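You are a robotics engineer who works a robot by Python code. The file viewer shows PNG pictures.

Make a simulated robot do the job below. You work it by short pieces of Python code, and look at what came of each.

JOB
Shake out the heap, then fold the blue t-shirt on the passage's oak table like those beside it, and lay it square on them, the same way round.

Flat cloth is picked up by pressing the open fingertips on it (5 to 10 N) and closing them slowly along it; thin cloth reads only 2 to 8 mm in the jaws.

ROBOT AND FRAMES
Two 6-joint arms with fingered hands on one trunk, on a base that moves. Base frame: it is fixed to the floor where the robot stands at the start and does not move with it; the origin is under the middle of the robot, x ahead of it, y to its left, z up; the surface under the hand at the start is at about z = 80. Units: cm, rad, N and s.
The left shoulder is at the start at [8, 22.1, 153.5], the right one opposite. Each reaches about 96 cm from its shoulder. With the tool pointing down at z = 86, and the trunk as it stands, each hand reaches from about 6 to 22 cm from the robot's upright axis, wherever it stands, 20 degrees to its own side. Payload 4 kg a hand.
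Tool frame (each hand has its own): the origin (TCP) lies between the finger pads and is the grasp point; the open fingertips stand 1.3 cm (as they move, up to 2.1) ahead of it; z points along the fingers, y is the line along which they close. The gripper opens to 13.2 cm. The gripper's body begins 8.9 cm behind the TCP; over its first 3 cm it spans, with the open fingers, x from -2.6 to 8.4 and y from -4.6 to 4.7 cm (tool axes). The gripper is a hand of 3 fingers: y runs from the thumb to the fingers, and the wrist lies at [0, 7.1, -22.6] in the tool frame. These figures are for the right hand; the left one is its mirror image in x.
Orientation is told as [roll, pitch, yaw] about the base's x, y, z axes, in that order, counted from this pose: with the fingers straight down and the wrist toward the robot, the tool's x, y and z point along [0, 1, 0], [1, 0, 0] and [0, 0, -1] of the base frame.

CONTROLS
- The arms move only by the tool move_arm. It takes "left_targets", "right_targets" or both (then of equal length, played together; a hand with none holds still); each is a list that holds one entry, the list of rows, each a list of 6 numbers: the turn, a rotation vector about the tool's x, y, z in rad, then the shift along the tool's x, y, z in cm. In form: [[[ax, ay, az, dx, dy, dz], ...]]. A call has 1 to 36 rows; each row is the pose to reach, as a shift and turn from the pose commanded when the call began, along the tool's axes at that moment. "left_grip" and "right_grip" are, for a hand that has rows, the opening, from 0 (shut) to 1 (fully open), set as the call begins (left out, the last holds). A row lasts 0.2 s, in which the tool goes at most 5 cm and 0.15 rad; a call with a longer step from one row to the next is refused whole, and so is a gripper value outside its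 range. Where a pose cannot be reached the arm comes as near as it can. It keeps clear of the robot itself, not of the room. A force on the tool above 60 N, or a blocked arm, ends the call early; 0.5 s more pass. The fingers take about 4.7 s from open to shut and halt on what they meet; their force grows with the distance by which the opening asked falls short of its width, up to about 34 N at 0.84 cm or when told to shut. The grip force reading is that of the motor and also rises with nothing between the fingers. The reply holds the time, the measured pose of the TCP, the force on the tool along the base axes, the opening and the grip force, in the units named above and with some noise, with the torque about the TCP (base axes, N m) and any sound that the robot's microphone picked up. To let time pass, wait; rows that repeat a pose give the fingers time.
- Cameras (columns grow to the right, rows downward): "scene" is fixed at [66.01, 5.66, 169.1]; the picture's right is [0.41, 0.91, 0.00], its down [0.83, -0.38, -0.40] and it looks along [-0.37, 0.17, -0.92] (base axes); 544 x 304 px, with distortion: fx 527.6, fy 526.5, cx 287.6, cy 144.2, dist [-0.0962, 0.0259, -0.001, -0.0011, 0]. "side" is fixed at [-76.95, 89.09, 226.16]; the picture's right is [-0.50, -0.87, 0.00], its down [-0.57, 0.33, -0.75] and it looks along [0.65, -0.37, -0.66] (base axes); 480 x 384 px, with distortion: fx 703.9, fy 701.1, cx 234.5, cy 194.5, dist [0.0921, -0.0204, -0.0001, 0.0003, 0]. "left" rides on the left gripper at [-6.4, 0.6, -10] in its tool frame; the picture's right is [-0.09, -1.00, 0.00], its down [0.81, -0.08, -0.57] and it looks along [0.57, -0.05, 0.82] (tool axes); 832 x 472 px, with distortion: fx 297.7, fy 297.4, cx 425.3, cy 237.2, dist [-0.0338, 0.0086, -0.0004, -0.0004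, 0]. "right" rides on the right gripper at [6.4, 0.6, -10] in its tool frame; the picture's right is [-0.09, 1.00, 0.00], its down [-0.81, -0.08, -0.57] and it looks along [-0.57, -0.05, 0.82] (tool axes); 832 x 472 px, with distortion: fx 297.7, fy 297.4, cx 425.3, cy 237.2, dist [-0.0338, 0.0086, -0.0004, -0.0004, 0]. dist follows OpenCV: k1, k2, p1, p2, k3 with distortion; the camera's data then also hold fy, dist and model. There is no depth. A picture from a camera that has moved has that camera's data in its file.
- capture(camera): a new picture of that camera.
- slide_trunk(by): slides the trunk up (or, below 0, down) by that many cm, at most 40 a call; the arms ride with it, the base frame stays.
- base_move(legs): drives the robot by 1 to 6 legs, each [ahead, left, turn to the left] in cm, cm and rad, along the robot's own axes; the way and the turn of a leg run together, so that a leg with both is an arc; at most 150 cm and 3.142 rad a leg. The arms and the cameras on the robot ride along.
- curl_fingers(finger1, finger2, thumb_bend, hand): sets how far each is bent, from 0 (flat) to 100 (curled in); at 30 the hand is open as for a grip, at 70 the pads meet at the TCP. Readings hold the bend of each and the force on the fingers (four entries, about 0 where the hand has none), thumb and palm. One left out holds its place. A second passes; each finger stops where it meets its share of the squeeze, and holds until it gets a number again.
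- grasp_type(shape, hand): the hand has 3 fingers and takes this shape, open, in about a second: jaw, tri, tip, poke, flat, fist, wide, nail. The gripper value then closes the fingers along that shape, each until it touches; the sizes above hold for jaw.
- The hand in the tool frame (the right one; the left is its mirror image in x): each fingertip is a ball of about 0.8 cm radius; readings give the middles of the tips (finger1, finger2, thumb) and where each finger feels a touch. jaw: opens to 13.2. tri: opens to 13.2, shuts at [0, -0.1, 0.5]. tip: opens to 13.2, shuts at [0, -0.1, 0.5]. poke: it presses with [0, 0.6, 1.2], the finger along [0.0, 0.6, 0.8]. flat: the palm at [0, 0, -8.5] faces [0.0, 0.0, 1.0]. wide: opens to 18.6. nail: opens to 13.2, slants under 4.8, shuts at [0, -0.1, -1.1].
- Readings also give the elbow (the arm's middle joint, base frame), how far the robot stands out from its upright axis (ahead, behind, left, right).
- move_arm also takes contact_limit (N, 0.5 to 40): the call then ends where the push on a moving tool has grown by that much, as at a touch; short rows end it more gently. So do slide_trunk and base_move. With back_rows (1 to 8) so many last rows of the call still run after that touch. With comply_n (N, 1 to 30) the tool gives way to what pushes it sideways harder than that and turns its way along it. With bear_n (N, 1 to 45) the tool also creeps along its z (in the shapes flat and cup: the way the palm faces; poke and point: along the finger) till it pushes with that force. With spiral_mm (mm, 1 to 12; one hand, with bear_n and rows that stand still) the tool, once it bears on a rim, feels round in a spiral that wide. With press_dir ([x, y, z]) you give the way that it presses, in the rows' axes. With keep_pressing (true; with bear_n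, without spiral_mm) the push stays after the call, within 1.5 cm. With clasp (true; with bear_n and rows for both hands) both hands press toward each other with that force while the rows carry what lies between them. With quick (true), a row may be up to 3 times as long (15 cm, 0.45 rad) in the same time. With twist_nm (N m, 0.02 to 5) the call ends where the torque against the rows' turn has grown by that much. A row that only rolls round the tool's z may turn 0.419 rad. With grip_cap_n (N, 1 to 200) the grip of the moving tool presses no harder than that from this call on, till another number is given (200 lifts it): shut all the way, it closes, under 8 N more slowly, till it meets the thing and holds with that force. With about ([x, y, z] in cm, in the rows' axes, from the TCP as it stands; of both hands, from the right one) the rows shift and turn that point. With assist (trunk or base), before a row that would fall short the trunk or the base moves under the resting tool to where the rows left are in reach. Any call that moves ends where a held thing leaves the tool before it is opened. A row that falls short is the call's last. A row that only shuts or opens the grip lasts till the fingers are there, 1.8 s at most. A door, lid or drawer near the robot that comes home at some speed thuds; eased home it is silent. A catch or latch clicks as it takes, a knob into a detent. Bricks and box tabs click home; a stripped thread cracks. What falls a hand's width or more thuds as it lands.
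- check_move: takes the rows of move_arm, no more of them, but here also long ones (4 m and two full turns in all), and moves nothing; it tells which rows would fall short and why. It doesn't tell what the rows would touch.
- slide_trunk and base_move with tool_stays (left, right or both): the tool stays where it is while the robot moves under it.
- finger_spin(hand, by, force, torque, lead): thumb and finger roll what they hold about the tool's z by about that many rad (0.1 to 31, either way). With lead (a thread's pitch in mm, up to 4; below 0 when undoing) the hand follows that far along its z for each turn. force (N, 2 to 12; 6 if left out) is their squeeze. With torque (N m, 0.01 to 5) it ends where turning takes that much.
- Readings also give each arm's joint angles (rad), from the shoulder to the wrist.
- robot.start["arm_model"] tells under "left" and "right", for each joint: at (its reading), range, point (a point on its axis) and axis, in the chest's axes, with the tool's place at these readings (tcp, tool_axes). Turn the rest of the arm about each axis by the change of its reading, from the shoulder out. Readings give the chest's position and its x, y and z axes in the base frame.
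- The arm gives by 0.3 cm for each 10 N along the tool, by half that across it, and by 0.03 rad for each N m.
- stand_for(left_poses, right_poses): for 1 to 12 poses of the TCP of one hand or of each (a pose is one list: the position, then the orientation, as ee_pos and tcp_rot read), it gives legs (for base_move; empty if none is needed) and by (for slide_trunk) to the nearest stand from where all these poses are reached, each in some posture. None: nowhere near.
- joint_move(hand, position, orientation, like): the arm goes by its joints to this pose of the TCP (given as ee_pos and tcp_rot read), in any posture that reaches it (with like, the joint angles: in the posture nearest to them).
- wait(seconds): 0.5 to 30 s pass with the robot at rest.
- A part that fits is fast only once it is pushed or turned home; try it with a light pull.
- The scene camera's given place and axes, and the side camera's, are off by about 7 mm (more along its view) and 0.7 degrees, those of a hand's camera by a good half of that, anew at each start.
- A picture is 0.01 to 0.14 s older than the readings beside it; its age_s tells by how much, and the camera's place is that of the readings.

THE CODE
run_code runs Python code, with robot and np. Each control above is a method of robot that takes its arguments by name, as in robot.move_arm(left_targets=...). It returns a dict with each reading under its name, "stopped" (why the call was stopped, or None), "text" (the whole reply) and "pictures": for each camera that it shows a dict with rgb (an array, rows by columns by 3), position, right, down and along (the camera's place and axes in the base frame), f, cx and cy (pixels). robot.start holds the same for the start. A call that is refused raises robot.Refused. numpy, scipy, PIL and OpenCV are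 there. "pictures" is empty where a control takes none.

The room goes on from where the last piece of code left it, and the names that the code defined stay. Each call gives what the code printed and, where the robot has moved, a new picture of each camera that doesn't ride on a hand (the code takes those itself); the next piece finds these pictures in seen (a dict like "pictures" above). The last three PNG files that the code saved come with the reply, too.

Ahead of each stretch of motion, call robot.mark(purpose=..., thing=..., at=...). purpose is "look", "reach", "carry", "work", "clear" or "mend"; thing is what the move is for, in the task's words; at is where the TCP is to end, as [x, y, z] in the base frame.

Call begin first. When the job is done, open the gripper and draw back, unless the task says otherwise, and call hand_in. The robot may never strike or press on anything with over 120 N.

Request:
begin()

```text
The code runs in /workdir/runs/start0.
time_s: 0.0
left_ee_pos: [72.82, 22.16, 102.33]
left_tcp_rot: [0.0, -0.499, 0.0]
left_force: [0.0, 0.0, 0.0]
left_wrist_torque: [0.0, 0.0, 0.0]
left_finger_gap: 13.19
left_grasp_force: 0.0
left_shape: jaw
left_bend: [30.0, 30.0, 30.0]
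left_finger forces: [0.1, 0.0, 0.0, 0.0, 0.0, 0.1]
left_fingertips: [[-1.19, 7.41, 0.58], [1.24, 7.38, 0.6], [0.04, -7.52, 0.37]]
left_joint angles: [0.0, 0.637, 0.0, 1.049, 0.0, -1.883, 0.0]
left_elbow: [33.4, 22.1, 125.59]
right_ee_pos: [61.97, 3.68, 102.22]
right_tcp_rot: [-0.002, 0.002, 0.0]
right_force: [0.0, 0.0, 0.0]
right_wrist_torque: [0.0, 0.0, 0.0]
right_finger_gap: 13.19
right_grasp_force: 0.1
right_shape: jaw
right_bend: [30.0, 30.0, 30.0]
right_finger forces: [0.1, 0.1, 0.1, 0.1, 0.1, 0.0]
right_fingertips: [[1.22, 7.43, 0.45], [-1.19, 7.4, 0.53], [0.01, -7.44, 0.39]]
right_joint angles: [-0.401, 0.962, 0.0, 0.419, 0.281, -2.021, 0.44]
right_elbow: [38.3, -9.2, 135.2]
trunk travel left (down, up): [-78.8, 5.2]
robot x, y, heading: [0.53, 0.08, -0.002]
stands out: [81.0, 29.0, 29.0, 31.0]
chest position: [0.58, 0.12, 153.49]
chest axes: [[1.0, 0.0, -0.0038], [0.0, 1.0, -0.0008], [0.0038, 0.0008, 1.0]]
at 0 s; pictures: scene, side
```

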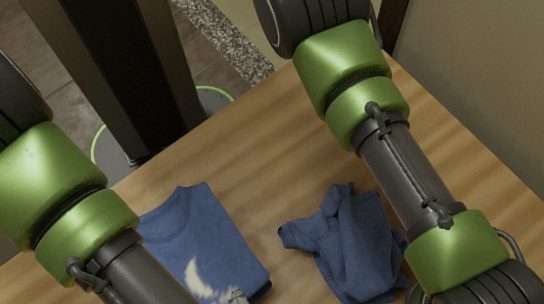

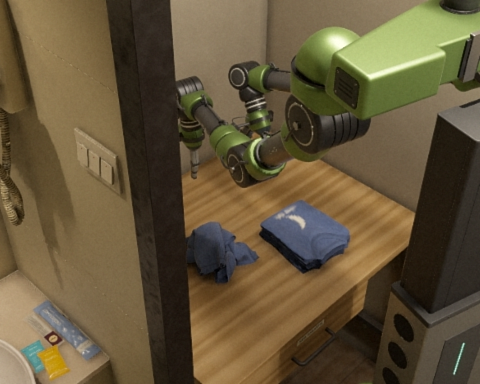

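```python
from PIL import Image
import cv2, json
print({k:(v if k not in('pictures',) else list(v)) for k,v in robot.start.items() if k!='text'})
P={}
for c in ['scene','side','left','right']:
    r=robot.capture(camera=c)
    P[c]=r['pictures'][c]
    print(c,{k:v for k,v in P[c].items() if k!='rgb'})
def save(p,name,s=2):
    im=Image.fromarray(p['rgb'] if isinstance(p,dict) else p); im=im.resize((int(im.width*s),int(im.height*s)),Image.LANCZOS); im.save(name)
save(P['left'],'l.png',1.5);save(P['right'],'r.png',1.5);save(P['side'],'side.png',3)
```

```text
{'stopped': None, 'time_s': 0.0, 'left_ee_pos': [72.82, 22.16, 102.33], 'left_tcp_rot': [0.0, -0.499, 0.0], 'left_force': [0.0, 0.0, 0.0], 'left_wrist_torque': [0.0, 0.0, 0.0], 'left_finger_gap': 13.19, 'left_grasp_force': 0.0, 'left_shape': 'jaw', 'left_bend': [30.0, 30.0, 30.0], 'left_finger forces': [0.1, 0.0, 0.0, 0.0, 0.0, 0.1], 'left_fingertips': [[-1.19, 7.41, 0.58], [1.24, 7.38, 0.6], [0.04, -7.52, 0.37]], 'left_joint angles': [0.0, 0.637, 0.0, 1.049, 0.0, -1.883, 0.0], 'left_elbow': [33.4, 22.1, 125.59], 'right_ee_pos': [61.97, 3.68, 102.22], 'right_tcp_rot': [-0.002, 0.002, 0.0], 'right_force': [0.0, 0.0, 0.0], 'right_wrist_torque': [0.0, 0.0, 0.0], 'right_finger_gap': 13.19, 'right_grasp_force': 0.1, 'right_shape': 'jaw', 'right_bend': [30.0, 30.0, 30.0], 'right_finger forces': [0.1, 0.1, 0.1, 0.1, 0.1, 0.0], 'right_fingertips': [[1.22, 7.43, 0.45], [-1.19, 7.4, 0.53], [0.01, -7.44, 0.39]], 'right_joint angles': [-0.401, 0.962, 0.0, 0.419, 0.281, -2.021, 0.44], 'right_elbow': [38.3, -9.2, 135.2], 'trunk travel left (down, up)': [-78.8, 5.2], 'robot x, y, heading': [0.53, 0.08, -0.002], 'stands out': [81.0, 29.0, 29.0, 31.0], 'chest position': [0.58, 0.12, 153.49], 'chest axes': [[1.0, 0.0, -0.0038], [0.0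, 1.0, -0.0008], [0.0038, 0.0008, 1.0]], 'pictures': ['scene', 'right', 'left', 'side'], 'arm_model': {'left': {'at': [-0.00017, 0.63739, 0.0, 1.04947, -0.00035, -1.88269, 0.00017], 'range': [[-1.8675, 1.8675], [-1.15192, 2.16421], [0.0, 0.0], [0.03491, 2.56563], [-2.86234, 2.86234], [-2.00713, 2.00713], [-3.00197, 3.00197]], 'point': [[7.38, 21.96, 10.42], [7.42, 21.97, 0.06], [14.15, 21.97, -8.96], [32.89, 21.98, -27.72], [44.21, 21.98, -30.18], [67.3, 21.98, -27.4], [65.97, 21.98, -34.27]], 'axis': [[-0.0038, -0.0008, 1.0], [-0.0002, -1.0, -0.0008], [0.0, 0.0, 0.0], [-0.0002, -1.0, -0.0008], [-0.9928, 0.0003, -0.1195], [-0.0002, -1.0, -0.0011], [0.1909, -0.0011, 0.9816]], 'slides': [False, False, False, False, False, False, False], 'tcp': [72.05, 22.0, -50.56], 'tool_axes': [[0.0, 1.0, 0.0011], [0.8747, -0.0006, 0.4847], [0.4847, 0.0009, -0.8747]]}, 'right': {'at': [-0.40108, 0.96237, 0.0, 0.41975, 0.28117, -2.02179, 0.44], 'range': [[-1.8675, 1.8675], [-1.15192, 2.16421], [0.0, 0.0], [0.03491, 2.56563], [-2.86234, 2.86234], [-2.00713, 2.00713], [-3.00197, 3.00197]], 'point': [[7.38, -22.21, 10.39], [7.42, -22.2, 0.03], [15.95, -18.59, -6.37], [37.82, -9.33, -18.17], [47.08, -5.4, -23.91], [68.13, 3.52, -28.18], [63.67, 3.52, -33.57]], 'axis': [[0.0038, 0.0008, -1.0], [0.3904, -0.9207, 0.0008], [0.0, 0.0, 0.0], [0.3904, -0.9207, 0.0008], [0.905, 0.3836, -0.1838], [0.3282, -0.9046, -0.2721], [-0.638, 0.0002, -0.7701]], 'slides': [False, False, False, False, False, False, False], 'tcp': [61.2, 3.52, -50.79], 'tool_axes': [[-0.0002, 1.0, 0.0004], [1.0, 0.0002, 0.0063], [0.0063, 0.0004, -1.0]]}}}
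scene {'position': array([ 66.01,   5.66, 169.1 ]), 'right': array([0.4136, 0.9105, 0.    ]), 'down': array([ 0.8341, -0.3789, -0.401 ]), 'along': array([-0.3651,  0.1658, -0.9161]), 'f': 527.6, 'cx': 287.6, 'cy': 144.2, 'fy': 526.5, 'dist': array([-0.0962,  0.0259, -0.001 , -0.0011,  0.    ]), 'model': 'radial', 'age_s': 0.124}
side {'position': array([-76.95,  89.09, 226.16]), 'right': array([-0.497 , -0.8678,  0.    ]), 'down': array([-0.5697,  0.3263, -0.7543]), 'along': array([ 0.6545, -0.3749, -0.6565]), 'f': 703.9, 'cx': 234.5, 'cy': 194.5, 'fy': 701.1, 'dist': array([ 0.0921, -0.0204, -0.0001,  0.0003,  0.    ]), 'model': 'radial', 'age_s': 0.105}
left {'position': array([ 68.63,  15.72, 111.39]), 'right': array([-0.8747, -0.0932, -0.4756]), 'down': array([-0.3416,  0.8147,  0.4686]), 'along': array([ 0.3438,  0.5724, -0.7444]), 'f': 297.7, 'cx': 425.3, 'cy': 237.2, 'fy': 297.4, 'dist': array([-0.0338,  0.0086, -0.0004, -0.0004,  0.    ]), 'model': 'radial', 'age_s': 0.023}
right {'position': array([ 62.59,  10.14, 112.27]), 'right': array([ 0.9957, -0.092 , -0.0013]), 'down': array([-0.0744, -0.8136,  0.5766]), 'along': array([-0.0541, -0.5741, -0.817 ]), 'f': 297.7, 'cx': 425.3, 'cy': 237.2, 'fy': 297.4, 'dist': array([-0.0338,  0.0086, -0.0004, -0.0004,  0.    ]), 'model': 'radial', 'age_s': 0.045}
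at 0 s; pictures: l.png, r.png, side.png
```

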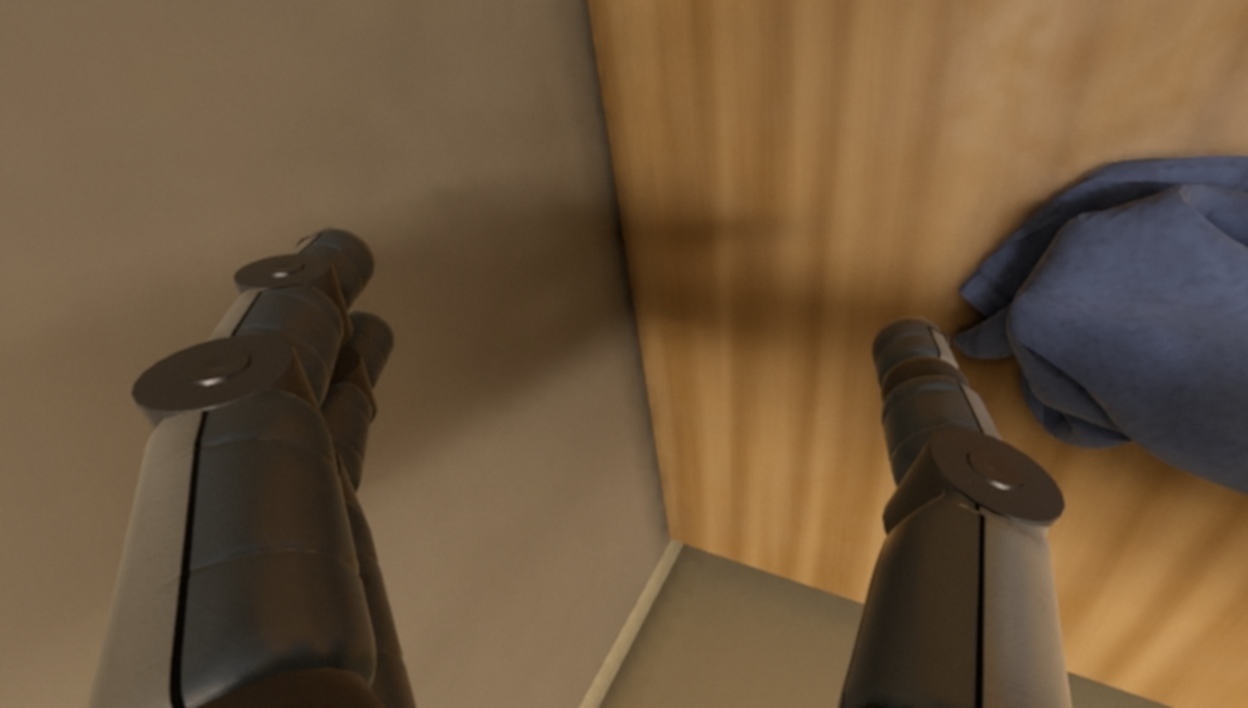

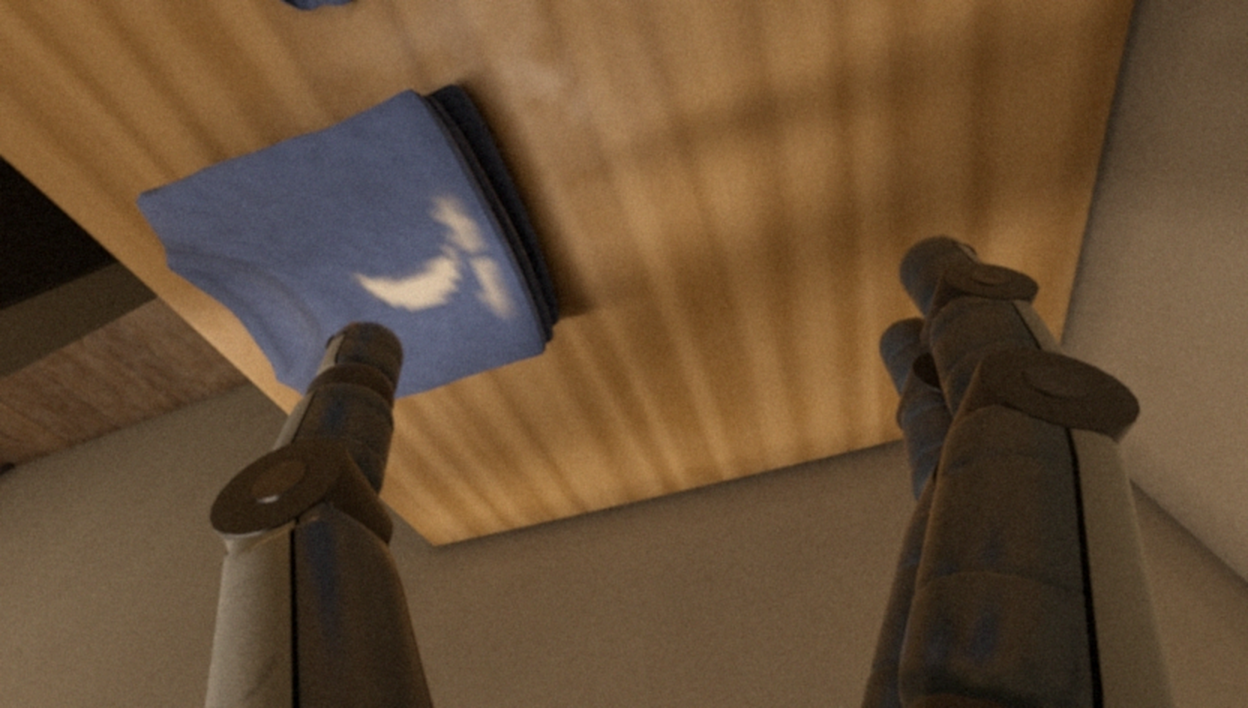

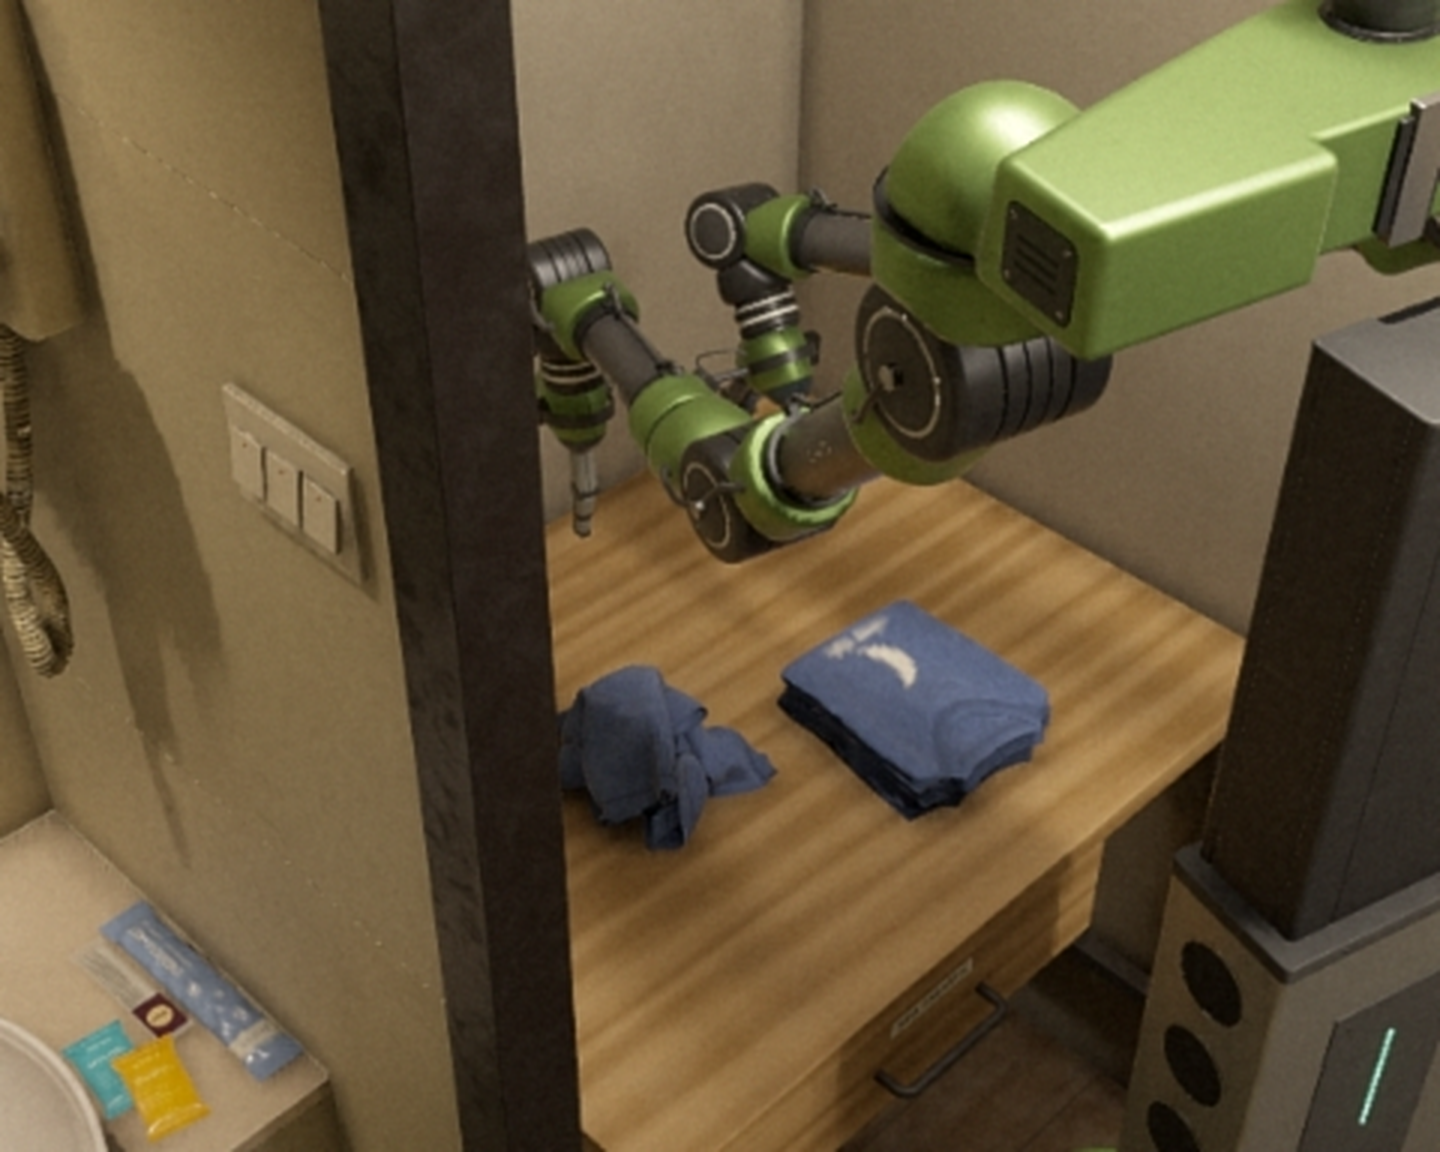

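```python
from scipy.spatial.transform import Rotation as Rot
from PIL import ImageDraw
def Kd(p): return np.array([[p['f'],0,p['cx']],[0,p.get('fy',p['f']),p['cy']],[0,0,1.]]), np.array(p.get('dist',[0]*5),float)
def ray(p,uv):
    K,d=Kd(p); n=cv2.undistortPoints(np.array(uv,float).reshape(-1,1,2),K,d).reshape(-1,2)
    return n[:,:1]*p['right']+n[:,1:]*p['down']+p['along']
def bp(p,uv,z=80.):
    r=ray(p,uv); t=(z-p['position'][2])/r[:,2]; return p['position']+r*t[:,None]
def proj(p,X):
    X=np.array(X,float).reshape(-1,3)-p['position']
    c=np.stack([X@p['right'],X@p['down'],X@p['along']],1)
    K,d=Kd(p); zz=np.maximum(c[:,2],1e-3); x=c[:,0]/zz;y=c[:,1]/zz; r2=x*x+y*y
    f=1+d[0]*r2+d[1]*r2*r2
    u=K[0,0]*(x*f+2*d[2]*x*y+d[3]*(r2+2*x*x))+K[0,2]; v=K[1,1]*(y*f+d[2]*(r2+2*y*y)+2*d[3]*x*y)+K[1,2]
    bad=(c[:,2]<=0)|(r2>4)
    u[bad]=-1e4;v[bad]=-1e4
    return np.stack([u,v],1)
def tri(ps,uvs):
    A=np.zeros((3,3));b=np.zeros(3);L=[]
    for p,uv in zip(ps,uvs):
        d=ray(p,[uv])[0]; d/=np.linalg.norm(d); M=np.eye(3)-np.outer(d,d); A+=M;b+=M@p['position'];L.append((M,p['position']))
    X=np.linalg.solve(A,b); return X.round(2),[round(float(np.linalg.norm(M@(X-o))),2) for M,o in L]
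def top(p,name=None,z=80.,xr=(15,100),yr=(-55,60),s=10,grid=True):
    # picture up = +x, picture left = +y
    xs=np.arange(xr[1],xr[0],-1/s); ys=np.arange(yr[1],yr[0],-1/s)
    Y,X=np.meshgrid(ys,xs); uv=proj(p,np.stack([X.ravel(),Y.ravel(),np.full(X.size,z)],1)).astype(np.float32)
    im=cv2.remap(p['rgb'],uv[:,0].reshape(X.shape),uv[:,1].reshape(X.shape),cv2.INTER_CUBIC)
    im=Image.fromarray(im)
    if grid:
        d=ImageDraw.Draw(im,'RGBA')
        for x in range(int(np.ceil(xr[0]/5))*5,int(xr[1])+1,5):
            v=(xr[1]-x)*s; d.line([(0,v),(im.width,v)],fill=(255,255,255,70 if x%10==0 else 25)); d.text((2,v-10),str(x),fill=(255,255,0,255))
        for y in range(int(np.ceil(yr[0]/5))*5,int(yr[1])+1,5):
            u=(yr[1]-y)*s; d.line([(u,0),(u,im.height)],fill=(255,255,255,70 if y%10==0 else 25)); d.text((u+2,2),str(y),fill=(255,255,0,255))
    if name: im.save(name)
    return im
top(P['scene'],'a.png');top(P['side'],'b.png');top(P['right'],'c.png')
print(bp(P['left'],np.array([[588,0],[672,540],[860,600]])/1.5))
```

```text
[[89.75254508 13.41753244 80.        ]
 [75.84177036 64.11596974 80.        ]
 [56.08575463 58.1733018  80.        ]]
at 0 s; pictures: a.png, b.png, c.png
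```

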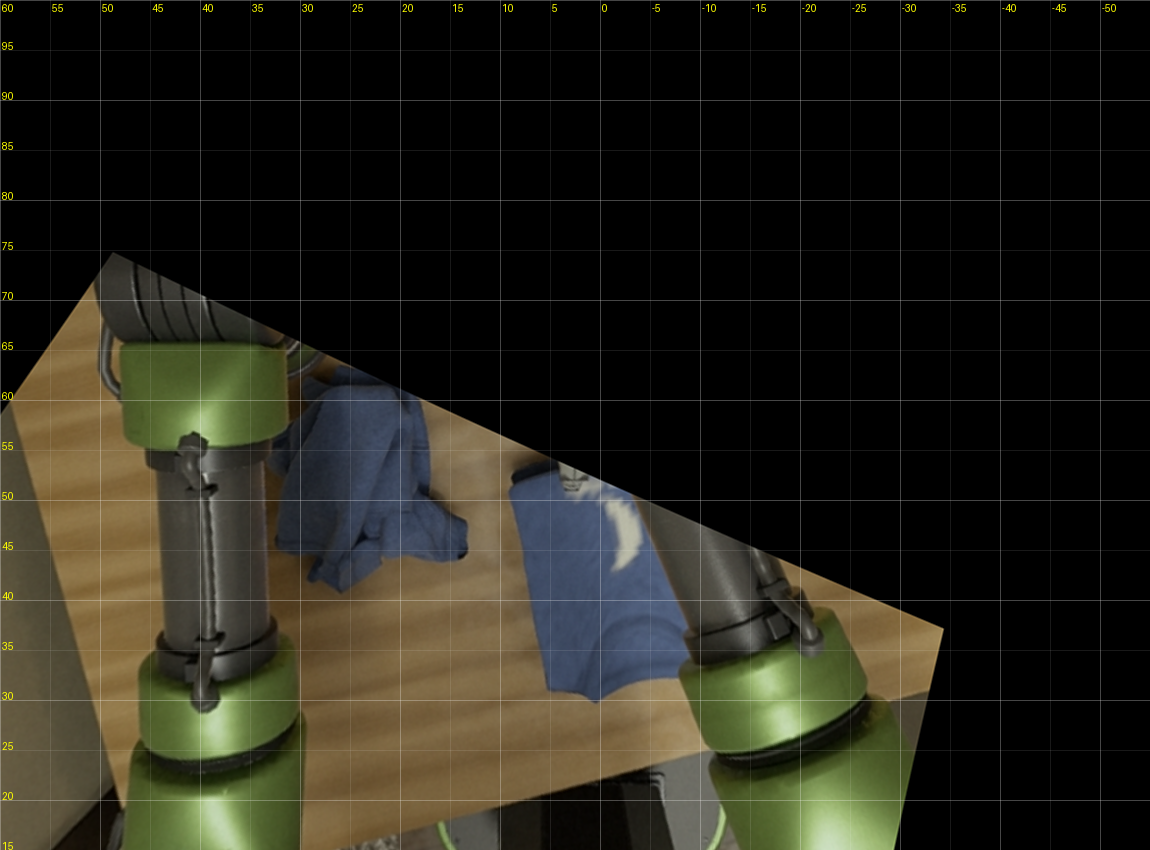

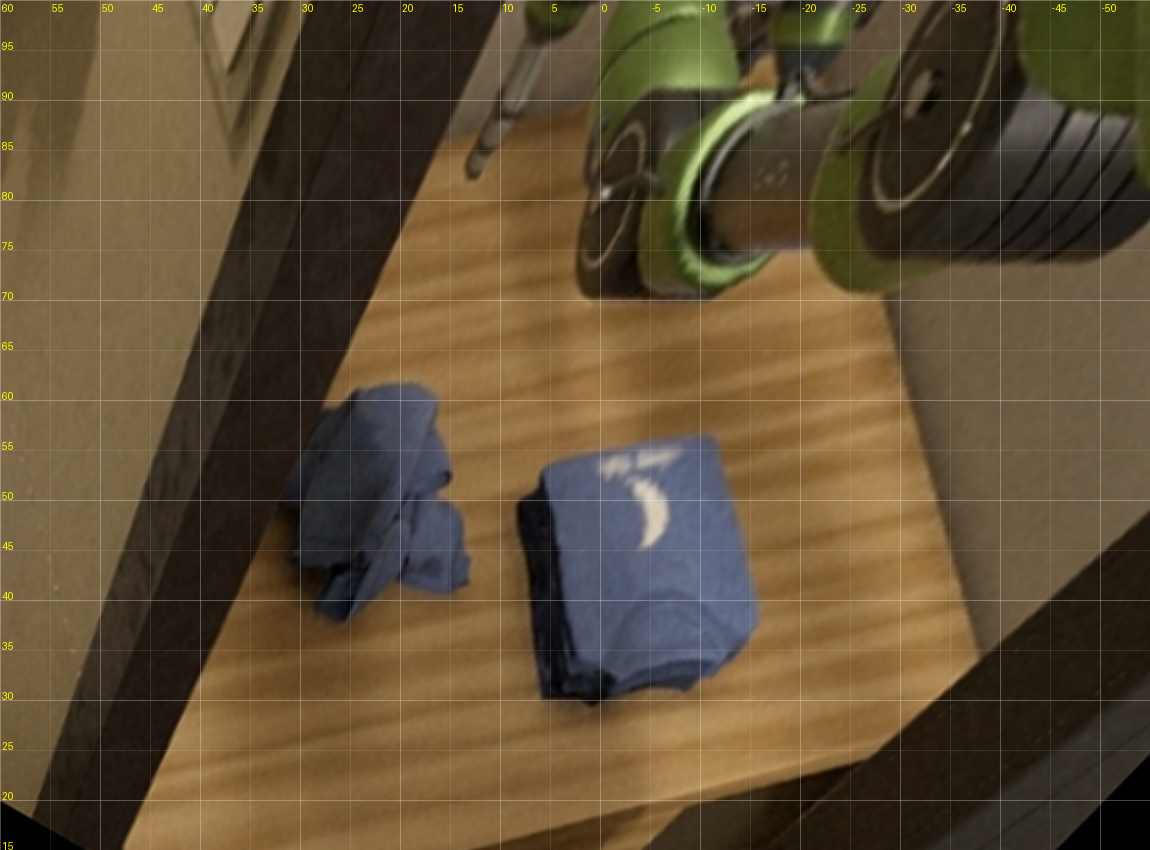

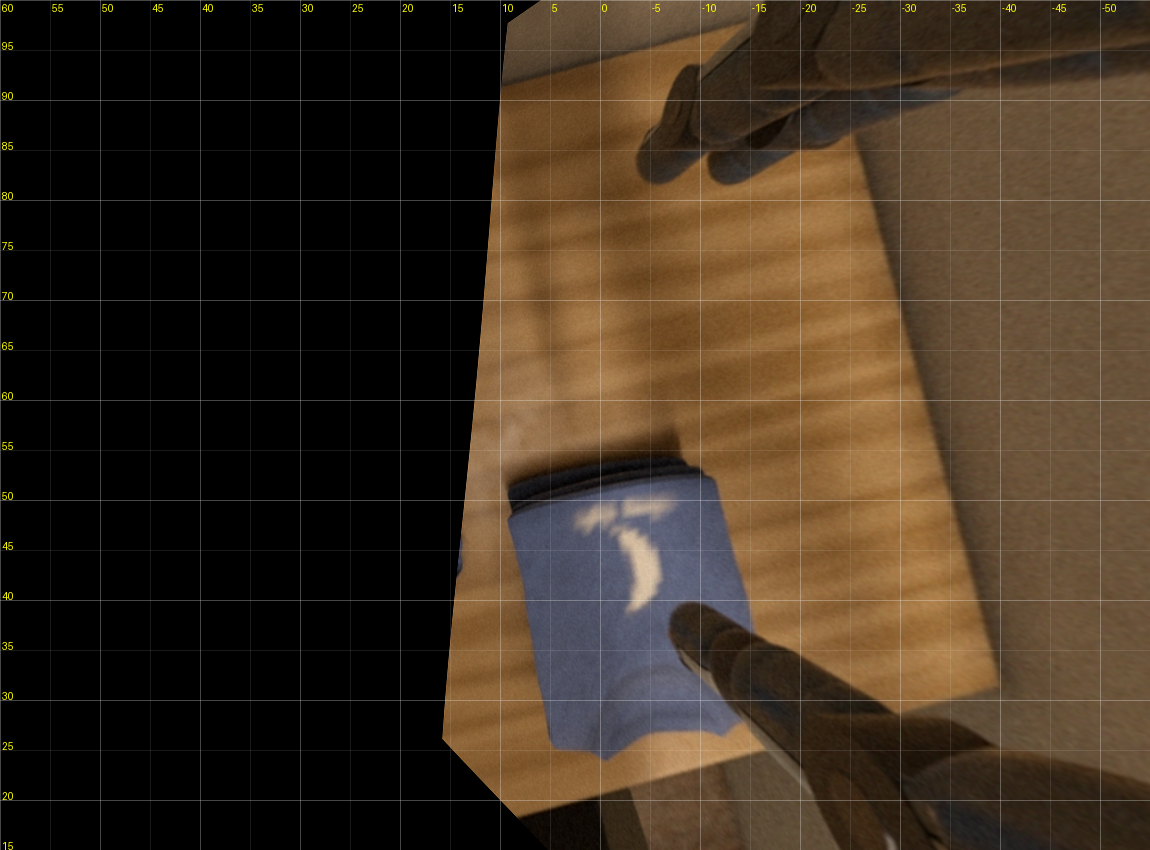

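```python
def crop(p,box,name,s=6,gain=1.0,gamma=1.0):
    a=p['rgb'] if isinstance(p,dict) else p
    a=np.clip(((a/255.)**gamma)*gain*255,0,255).astype(np.uint8)
    im=Image.fromarray(a).crop(box); im=im.resize((int(im.width*s),int(im.height*s)),Image.BICUBIC)
    d=ImageDraw.Draw(im,'RGBA'); st=10 if s>=5 else (20 if s>=2.5 else 50)
    for u in range(-(-box[0]//st)*st,box[2],st):
        d.line([((u-box[0]+.5)*s,0),((u-box[0]+.5)*s,8)],fill=(255,255,0,255)); d.text(((u-box[0]+.5)*s+2,8),str(u),fill=(255,255,0,255))
    for v in range(-(-box[1]//st)*st,box[3],st):
        d.line([(0,(v-box[1]+.5)*s),(8,(v-box[1]+.5)*s)],fill=(255,255,0,255)); d.text((10,(v-box[1]+.5)*s-5),str(v),fill=(255,255,0,255))
    if name: im.save(name)
    return im
def avg(cam,n=6):
    ps=[robot.capture(camera=cam)['pictures'][cam] for i in range(n)]
    p=dict(ps[-1]); p['rgb']=np.mean([q['rgb'].astype(float) for q in ps],0).round().astype(np.uint8); return p
for c in P: P[c]=avg(c)
crop(P['side'],(175,185,365,295),'a.png',7,gamma=.65)
crop(P['scene'],(120,165,430,304),'b.png',5,gamma=.65)
crop(P['right'],(70,30,400,290),'c.png',4,gamma=.65)
```

```text
at 0 s; pictures: a.png, b.png, c.png
```

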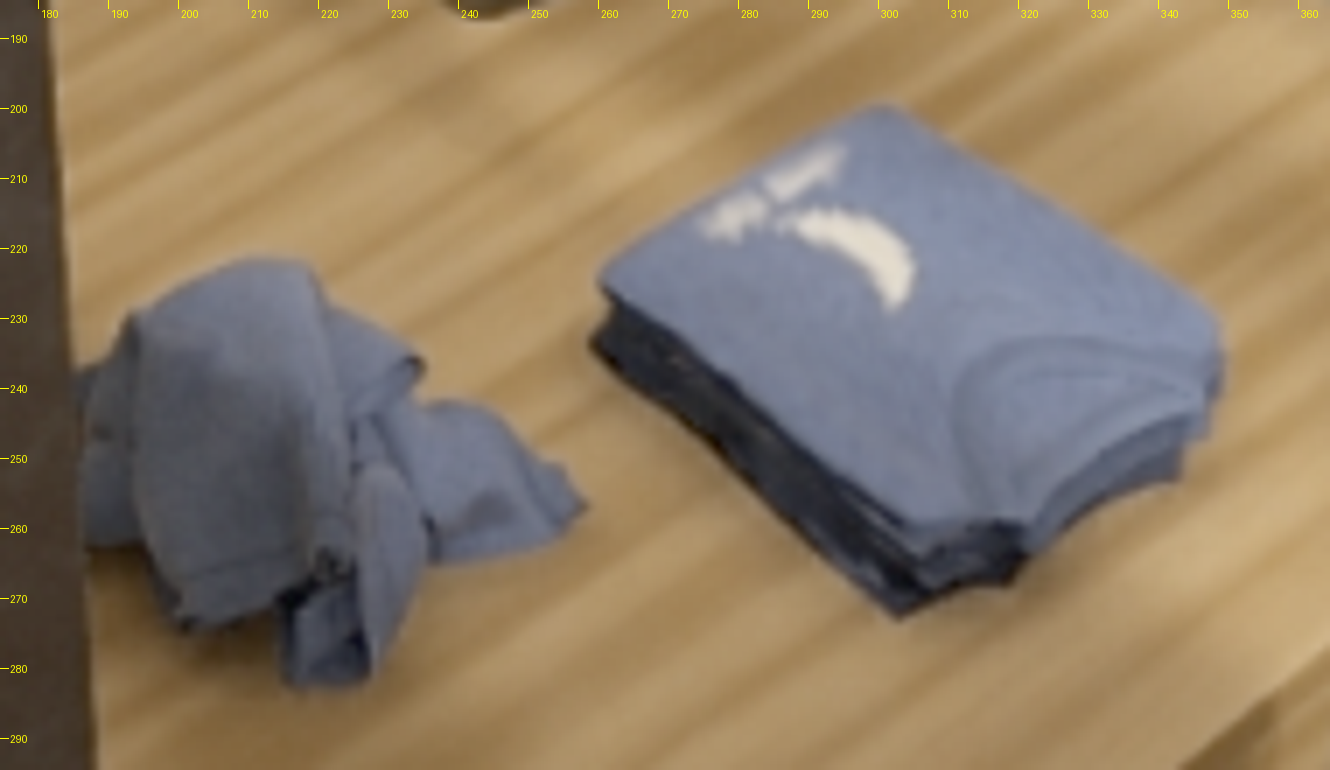

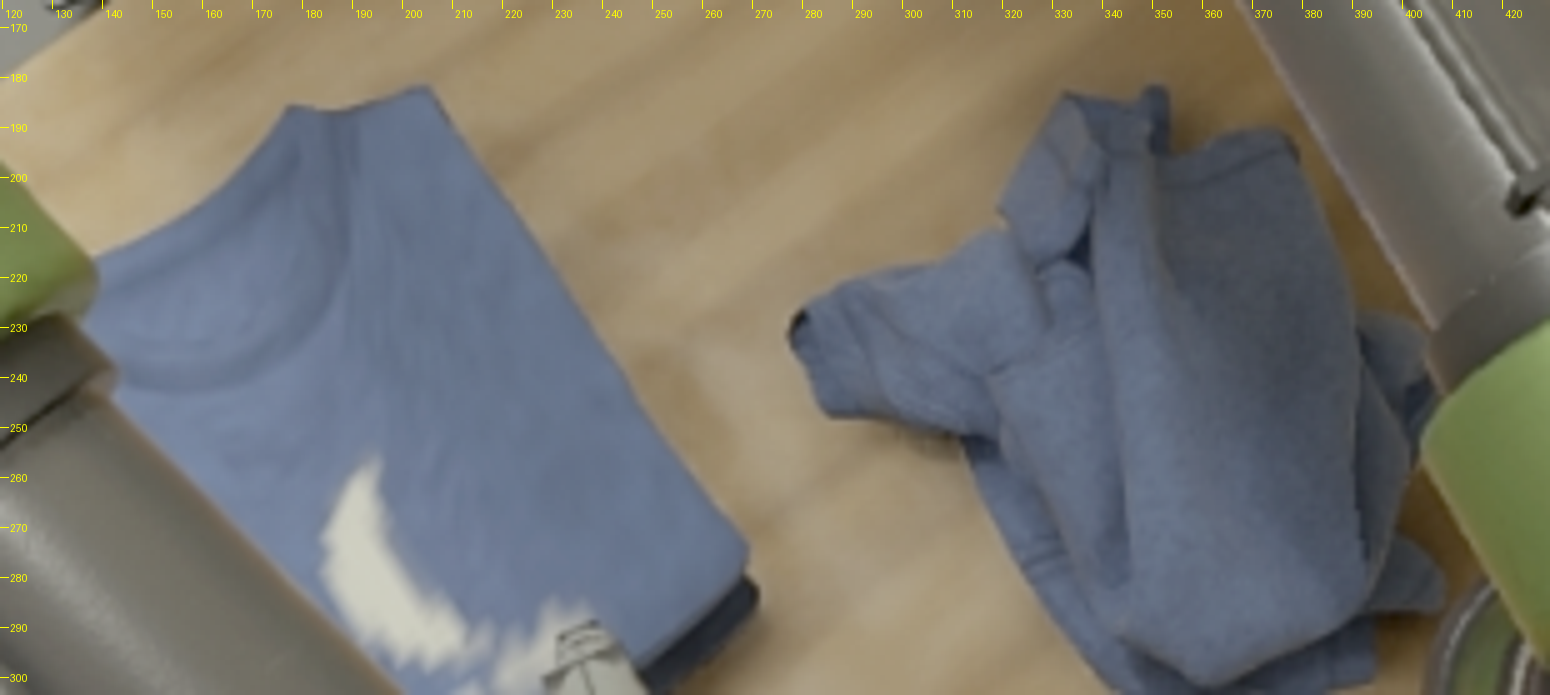

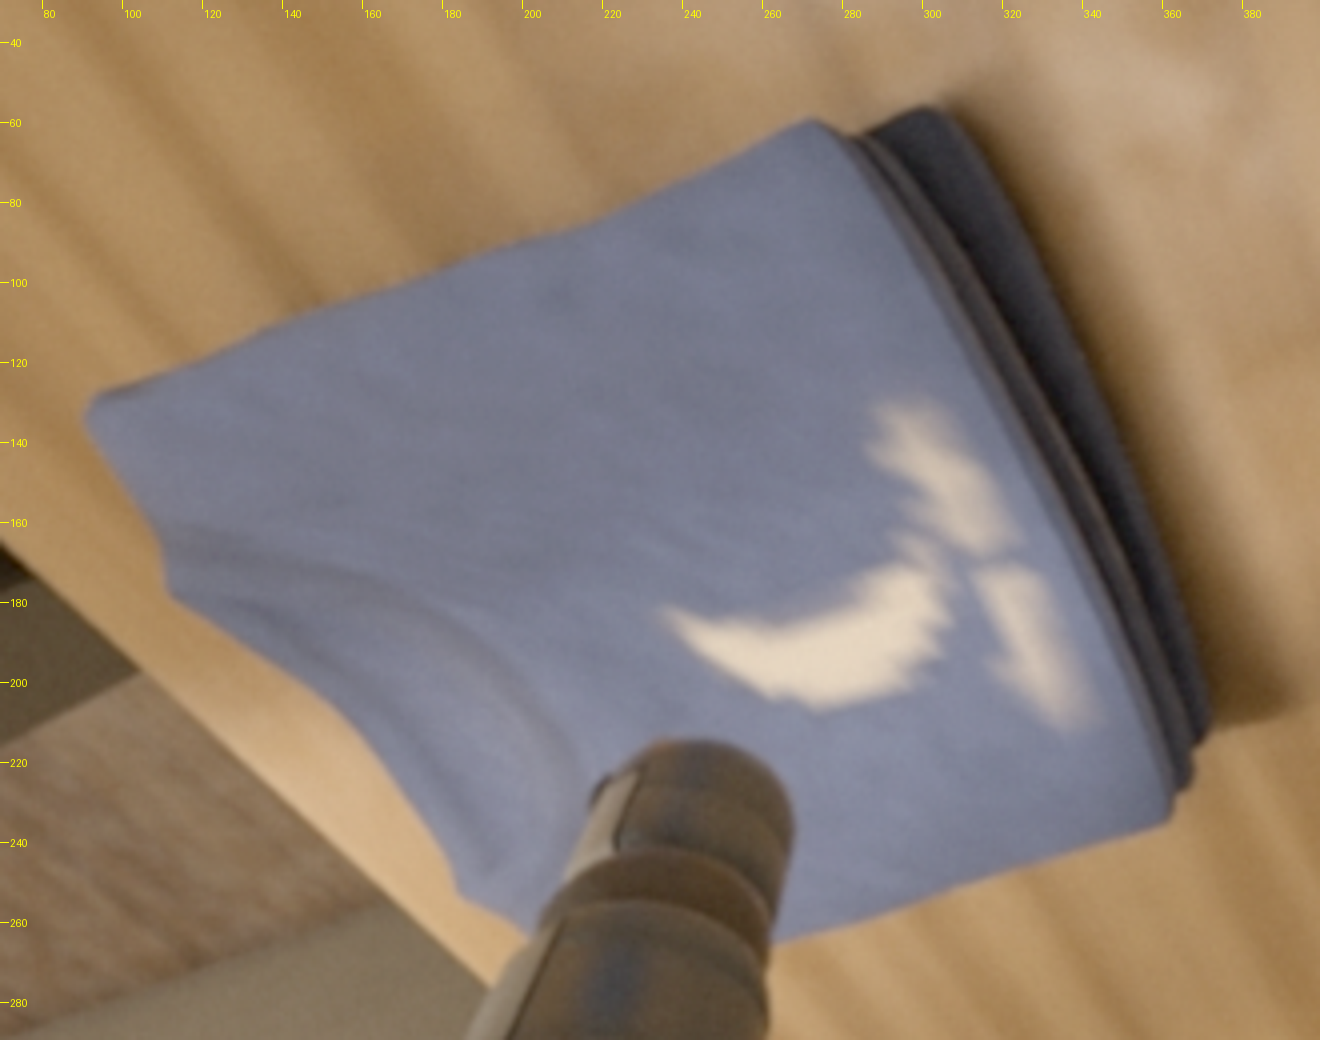

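```python
S,D,Rr=P['scene'],P['side'],P['right']
for n,a,b,c in [('A',(205,182),(303.5,259),(91,131)),('B',(269,275),(260,224),(272,59)),('collar',(177,186),(321,260),(111,178)),('moon',(194.5,255),(302,229),(233,181)),('Bbot',(271,284),(259,234),(302,56))]:
    print(n,tri([S,D,Rr],[a,b,c]),tri([S,Rr],[a,c]))
print('C',tri([D,Rr],[(301,199),(362,234)]))
print('sleeve tip',tri([S,D],[(278,231),(258,257)]))
print('table corner near right', bp(Rr,[(436/1.5,546/1.5)]), 'far right',bp(Rr,[(1060/1.5,400/1.5)]))
print('near edge scene', bp(S,[(292,62),(200,124),(112,186),(0,264)]))
print('left edge scene', bp(S,[(385,52),(543,202)]))
print('near edge right', bp(Rr,np.array([(0,155),(290,413),(436,546)])/1.5))
print('near edge side', bp(D,np.array([(800,1045),(1226,738)])/3))
top(P['left'],'a.png',xr=(30,110),yr=(-10,80))
print(robot.start['text'])
```

```text
A (array([31.74,  5.31, 84.39]), [1.03, 0.55, 0.82]) (array([33.82,  5.65, 87.1 ]), [0.38, 0.38])
B (array([50.4 ,  8.73, 83.83]), [1.25, 1.07, 0.95]) (array([52.58,  9.12, 89.98]), [0.46, 0.46])
collar (array([29.8 ,  0.65, 83.57]), [1.32, 0.61, 1.08]) (array([32.4 ,  1.29, 86.91]), [0.52, 0.52])
moon (array([42.4 , -1.07, 83.84]), [1.3, 0.77, 0.91]) (array([ 4.425e+01, -6.000e-02,  8.720e+01]), [0.63, 0.63])
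Bbot (array([51.13,  8.56, 78.95]), [1.24, 1.11, 0.92]) (array([53.36,  8.99, 86.5 ]), [0.47, 0.47])
C (array([53.31, -8.97, 83.5 ]), [0.02, 0.02])
sleeve tip (array([43.79, 13.  , 77.82]), [0.82, 0.82])
table corner near right [[ 31.77867658 -40.08527532  80.        ]] far right [[101.00855204 -21.57452727  80.        ]]
near edge scene [[ 14.62996164  29.95613599  80.        ]
 [ 19.91413627   8.51494774  80.        ]
 [ 24.93818517 -10.38733715  80.        ]
 [ 30.61288558 -32.7315861   80.        ]]
left edge scene [[20.14956588 47.99949384 80.        ]
 [59.92630642 58.96751538 80.        ]]
near edge right [[ 18.29457772   8.29546069  80.        ]
 [ 25.40224701 -16.33493124  80.        ]
 [ 31.77867658 -40.08527532  80.        ]]
near edge side [[ 13.36140113  28.03056913  80.        ]
 [ 23.83821412 -26.85494124  80.        ]]
time_s: 0.0
left_ee_pos: [72.82, 22.16, 102.33]
left_tcp_rot: [0.0, -0.499, 0.0]
left_force: [0.0, 0.0, 0.0]
left_wrist_torque: [0.0, 0.0, 0.0]
left_finger_gap: 13.19
left_grasp_force: 0.0
left_shape: jaw
left_bend: [30.0, 30.0, 30.0]
left_finger forces: [0.1, 0.0, 0.0, 0.0, 0.0, 0.1]
left_fingertips: [[-1.19, 7.41, 0.58], [1.24, 7.38, 0.6], [0.04, -7.52, 0.37]]
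left_joint angles: [0.0, 0.637, 0.0, 1.049, 0.0, -1.883, 0.0]
left_elbow: [33.4, 22.1, 125.59]
right_ee_pos: [61.97, 3.68, 102.22]
right_tcp_rot: [-0.002, 0.002, 0.0]
right_force: [0.0, 0.0, 0.0]
right_wrist_torque: [0.0, 0.0, 0.0]
right_finger_gap: 13.19
right_grasp_force: 0.1
right_shape: jaw
right_bend: [30.0, 30.0, 30.0]
right_finger forces: [0.1, 0.1, 0.1, 0.1, 0.1, 0.0]
right_fingertips: [[1.22, 7.43, 0.45], [-1.19, 7.4, 0.53], [0.01, -7.44, 0.39]]
right_joint angles: [-0.401, 0.962, 0.0, 0.419, 0.281, -2.021, 0.44]
right_elbow: [38.3, -9.2, 135.2]
trunk travel left (down, up): [-78.8, 5.2]
robot x, y, heading: [0.53, 0.08, -0.002]
stands out: [81.0, 29.0, 29.0, 31.0]
chest position: [0.58, 0.12, 153.49]
chest axes: [[1.0, 0.0, -0.0038], [0.0, 1.0, -0.0008], [0.0038, 0.0008, 1.0]]
at 0 s; pictures: a.png
```

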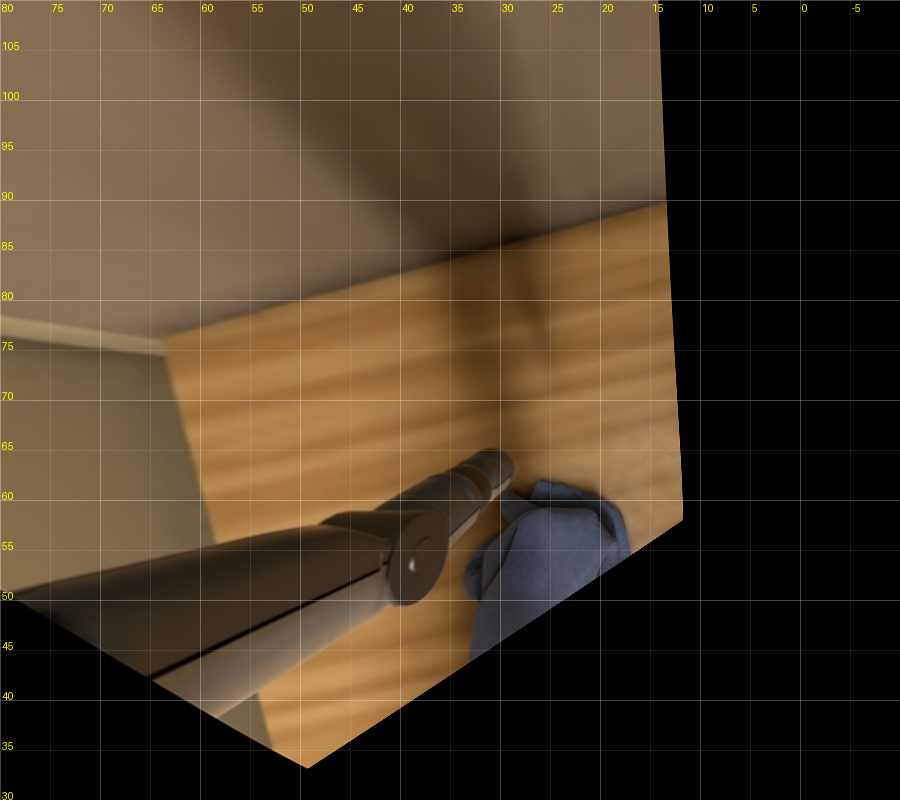

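```python
lib=r'''
from scipy.optimize import least_squares
from scipy.spatial.transform import Slerp
R0=np.array([[0,1,0],[1,0,0],[0,0,-1.]]).T
def Rm(rpy): return Rot.from_euler('xyz',rpy).as_matrix()@R0
def rpy(R): return Rot.from_matrix(R@R0.T).as_euler('xyz')
TH=np.radians(15.3)
U=np.array([np.cos(TH),np.sin(TH),0]);V=np.array([-np.sin(TH),np.cos(TH),0]);Z=np.array([0,0,1.])
def T(u,v,z): return u*U+v*V+z*Z
def uvz(X): X=np.array(X,float); return np.stack([X@U,X@V,X@Z],-1).round(1)
AM=robot.start['arm_model']
def fk(h,q,chest):
    m=AM[h]; R=np.eye(3); t=np.zeros(3); pts=[]
    for i in range(7):
        p=np.array(m['point'][i]); pts.append(R@p+t)
        if i==2: continue
        a=np.array(m['axis'][i]); a=a/np.linalg.norm(a)
        Ri=Rot.from_rotvec(a*(q[i]-m['at'][i])).as_matrix()
        t=t+R@(p-Ri@p); R=R@Ri
    cp,cR=chest
    return cp+cR@(R@np.array(m['tcp'])+t), cR@R@np.array(m['tool_axes']).T, np.array([cp+cR@p for p in pts])
def chest_of(r,dz=0): return np.array(r['chest position'])+[0,0,dz], np.array(r['chest axes']).T
def chest_at(x,y,hd,z): return np.array([x,y,z]),Rot.from_euler('z',hd).as_matrix()
IDX=[0,1,3,4,5,6]
def ik(h,p,R,chest,q0):
    rg=np.array(AM[h]['range'])[IDX]
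    def f(x):
        q=np.zeros(7);q[IDX]=x; pp,RR,_=fk(h,q,chest)
        return np.r_[pp-p,20*Rot.from_matrix(RR@R.T).as_rotvec()]
    x0=np.clip(np.array(q0)[IDX],rg[:,0]+1e-3,rg[:,1]-1e-3)
    s=least_squares(f,x0,bounds=(rg[:,0],rg[:,1]),xtol=1e-4,ftol=1e-5,max_nfev=40)
    q=np.zeros(7);q[IDX]=s.x
    return q,float(np.linalg.norm(s.fun))
def pose(h,r=None):
    r=r or ST['r']; return np.array(r[h+'_ee_pos'],float),Rm(r[h+'_tcp_rot'])
def show(r):
    for h in ('left','right'):
        print(h,'pos',r[h+'_ee_pos'],'uvz',uvz(r[h+'_ee_pos']),'rot',r[h+'_tcp_rot'],'F',r[h+'_force'],'gap',r[h+'_finger_gap'],'gF',r[h+'_grasp_force'],'q',np.round(r[h+'_joint angles'],2))
    print('t',r['time_s'],'stopped',r['stopped'],'chest',r['chest position'],r['robot x, y, heading'])
    for l in r['text'].split('\n'):
        if not(l.startswith(('left_','right_','time_s','trunk tr','robot x','stands','chest'))): print('  >',l)
def upd(r,quiet=False):
    ST['r']=r
    if not quiet: show(r)
    return r
def path(p0,Ra,wps,n=None,step=3.5,rstep=.11,smooth=True):
    # wps: list of (p,R); returns n poses along a smooth curve
    ps=np.array([p0]+[np.array(w[0],float) for w in wps]); Rs=[Ra]
    for w in wps: Rs.append(Rs[-1] if w[1] is None else w[1])
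    Rs=Rot.from_matrix(np.array(Rs))
    seg=np.maximum(np.linalg.norm(np.diff(ps,axis=0),axis=1)/step,(Rs[1:]*Rs[:-1].inv()).magnitude()/rstep)+1e-4
    s=np.r_[0,np.cumsum(seg)]
    need=max(1,int(np.ceil(s[-1]*(1.1 if len(wps)>1 else 1)-1e-3)))
    if n is None: return need
    t=np.linspace(0,s[-1],n+1)[1:]; t[-1]=s[-1]
    from scipy.interpolate import PchipInterpolator,interp1d
    P_=(PchipInterpolator(s,ps) if smooth and len(ps)>2 else interp1d(s,ps,axis=0))(t)
    return list(zip(P_,Slerp(s,Rs)(t).as_matrix()))
def rows(p0,Ra,poses):
    return [[[float(x) for x in np.r_[Rot.from_matrix(Ra.T@R).as_rotvec(),Ra.T@(p-p0)]] for p,R in poses]]
def plan(L=None,R=None,step=3.5,rstep=.11,n=None,smooth=True):
    W={h:w for h,w in(('left',L),('right',R)) if w is not None}
    N=n or max(path(*pose(h),w,None,step,rstep) for h,w in W.items())
    return {h:path(*pose(h),w,N,step,rstep,smooth) for h,w in W.items()}
def sim(pl,chest=None,q0=None,every=1,verbose=True):
    chest=chest or chest_of(ST['r']); out={}
    for h,ps in pl.items():
        q=(q0 or {}).get(h,ST['r'][h+'_joint angles']); es=[];pts=[];jump=0
        for p,R in ps[::-1][::every][::-1]:
            qn,e=ik(h,p,R,chest,q); jump=max(jump,np.abs(qn-np.array(q)).max()); q=qn; es.append(e); pts.append(uvz(fk(h,q,chest)[2][[3,5]]))
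        pts=np.array(pts); out[h]=q
        if verbose: print(h,'maxerr %.2f last %.2f jump %.2f'%(max(es),es[-1],jump),'q',q.round(2),'elbow zmin',pts[:,0,2].min(),'v',pts[:,0,1].min(),pts[:,0,1].max(),'wrist u max',pts[:,1,0].max(),'v',pts[:,1,1].min(),pts[:,1,1].max(),'zmin',pts[:,1,2].min())
    return out
def chk(pl):
    r=robot.check_move(**{h+'_targets':rows(*pose(h),ps) for h,ps in pl.items()}); print(r['text']); return r
def run(pl,lg=None,rg=None,quiet=False,**kw):
    a={h+'_targets':rows(*pose(h),ps) for h,ps in pl.items()}
    if lg is not None: a['left_grip']=lg
    if rg is not None: a['right_grip']=rg
    return upd(robot.move_arm(**a,**kw),quiet)
def go(L=None,R=None,lg=None,rg=None,step=3.5,rstep=.11,n=None,smooth=True,quiet=False,**kw):
    return run(plan(L,R,step,rstep,n,smooth),lg,rg,quiet,**kw)
def mark(purpose,thing,at): robot.mark(purpose=purpose,thing=thing,at=[round(float(x),1) for x in at])
def topT(p,name=None,z=80.,ur=(15,92),vr=(-30,46),s=12,grid=True,gamma=.75):
    us=np.arange(ur[1],ur[0],-1/s); vs=np.arange(vr[1],vr[0],-1/s)
    Vv,Uu=np.meshgrid(vs,us); X=Uu.ravel()[:,None]*U+Vv.ravel()[:,None]*V+z*Z
    uv=proj(p,X).astype(np.float32)
    a=np.clip(((p['rgb']/255.)**gamma)*255,0,255).astype(np.uint8)
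    im=Image.fromarray(cv2.remap(a,uv[:,0].reshape(Uu.shape),uv[:,1].reshape(Uu.shape),cv2.INTER_CUBIC))
    if grid:
        d=ImageDraw.Draw(im,'RGBA')
        for x in range(int(np.ceil(ur[0]/5))*5,int(ur[1])+1,5):
            v=(ur[1]-x)*s; d.line([(0,v),(im.width,v)],fill=(255,255,255,55 if x%10==0 else 22)); d.text((2,v-10),str(x),fill=(255,255,0,255))
        for y in range(int(np.ceil(vr[0]/5))*5,int(vr[1])+1,5):
            u=(vr[1]-y)*s; d.line([(u,0),(u,im.height)],fill=(255,255,255,55 if y%10==0 else 22)); d.text((u+2,2),str(y),fill=(255,255,0,255))
    if name: im.save(name)
    return im
def Rt(yaw=0,lean=(0,0)):
    # tool down, yaw from the table's depth axis; lean: fingers point toward +u, +v by these angles
    return Rot.from_rotvec(-V*lean[0]+U*lean[1]).as_matrix()@Rm([0,0,TH+yaw])
'''
ST={'r':robot.start}
exec(lib)
for h in('left','right'):
    p,R,pts=fk(h,robot.start[h+'_joint angles'],chest_of(robot.start)); print(p,rpy(R),pts[[3,5]])
import time;t=time.time()
print(ik('left',np.array([50,22,82.]),Rm([0,0,0]),chest_of(robot.start,-15),robot.start['left_joint angles']),time.time()-t)
crop(P['left'],(600,70,832,360),'a.png',4,gamma=.65)
top(P['scene'],'b.png',z=83,xr=(35,68),yr=(8,40),s=30)
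```

```text
[ 72.40002748  22.08071817 102.59368577] [-1.04834039e-04 -5.01040695e-01 -3.37185981e-05] [[ 33.35379156  22.08213635 125.61754399]
 [ 67.76515734  22.08824244 125.77718984]]
[ 61.56666289   3.58177006 102.41738342] [-7.32428333e-04 -2.24867353e-03 -6.03151174e-05] [[ 38.3257379   -9.22961051 135.17156045]
 [ 68.58825734   3.60552    124.99927993]]
(array([-1.86775537e-03,  9.24296081e-02,  0.00000000e+00,  1.57364493e+00,
        1.41688576e-03, -2.00713000e+00,  2.71871756e-03]), 8.55102573657206) 0.03605175018310547
at 0 s; pictures: a.png, b.png
```

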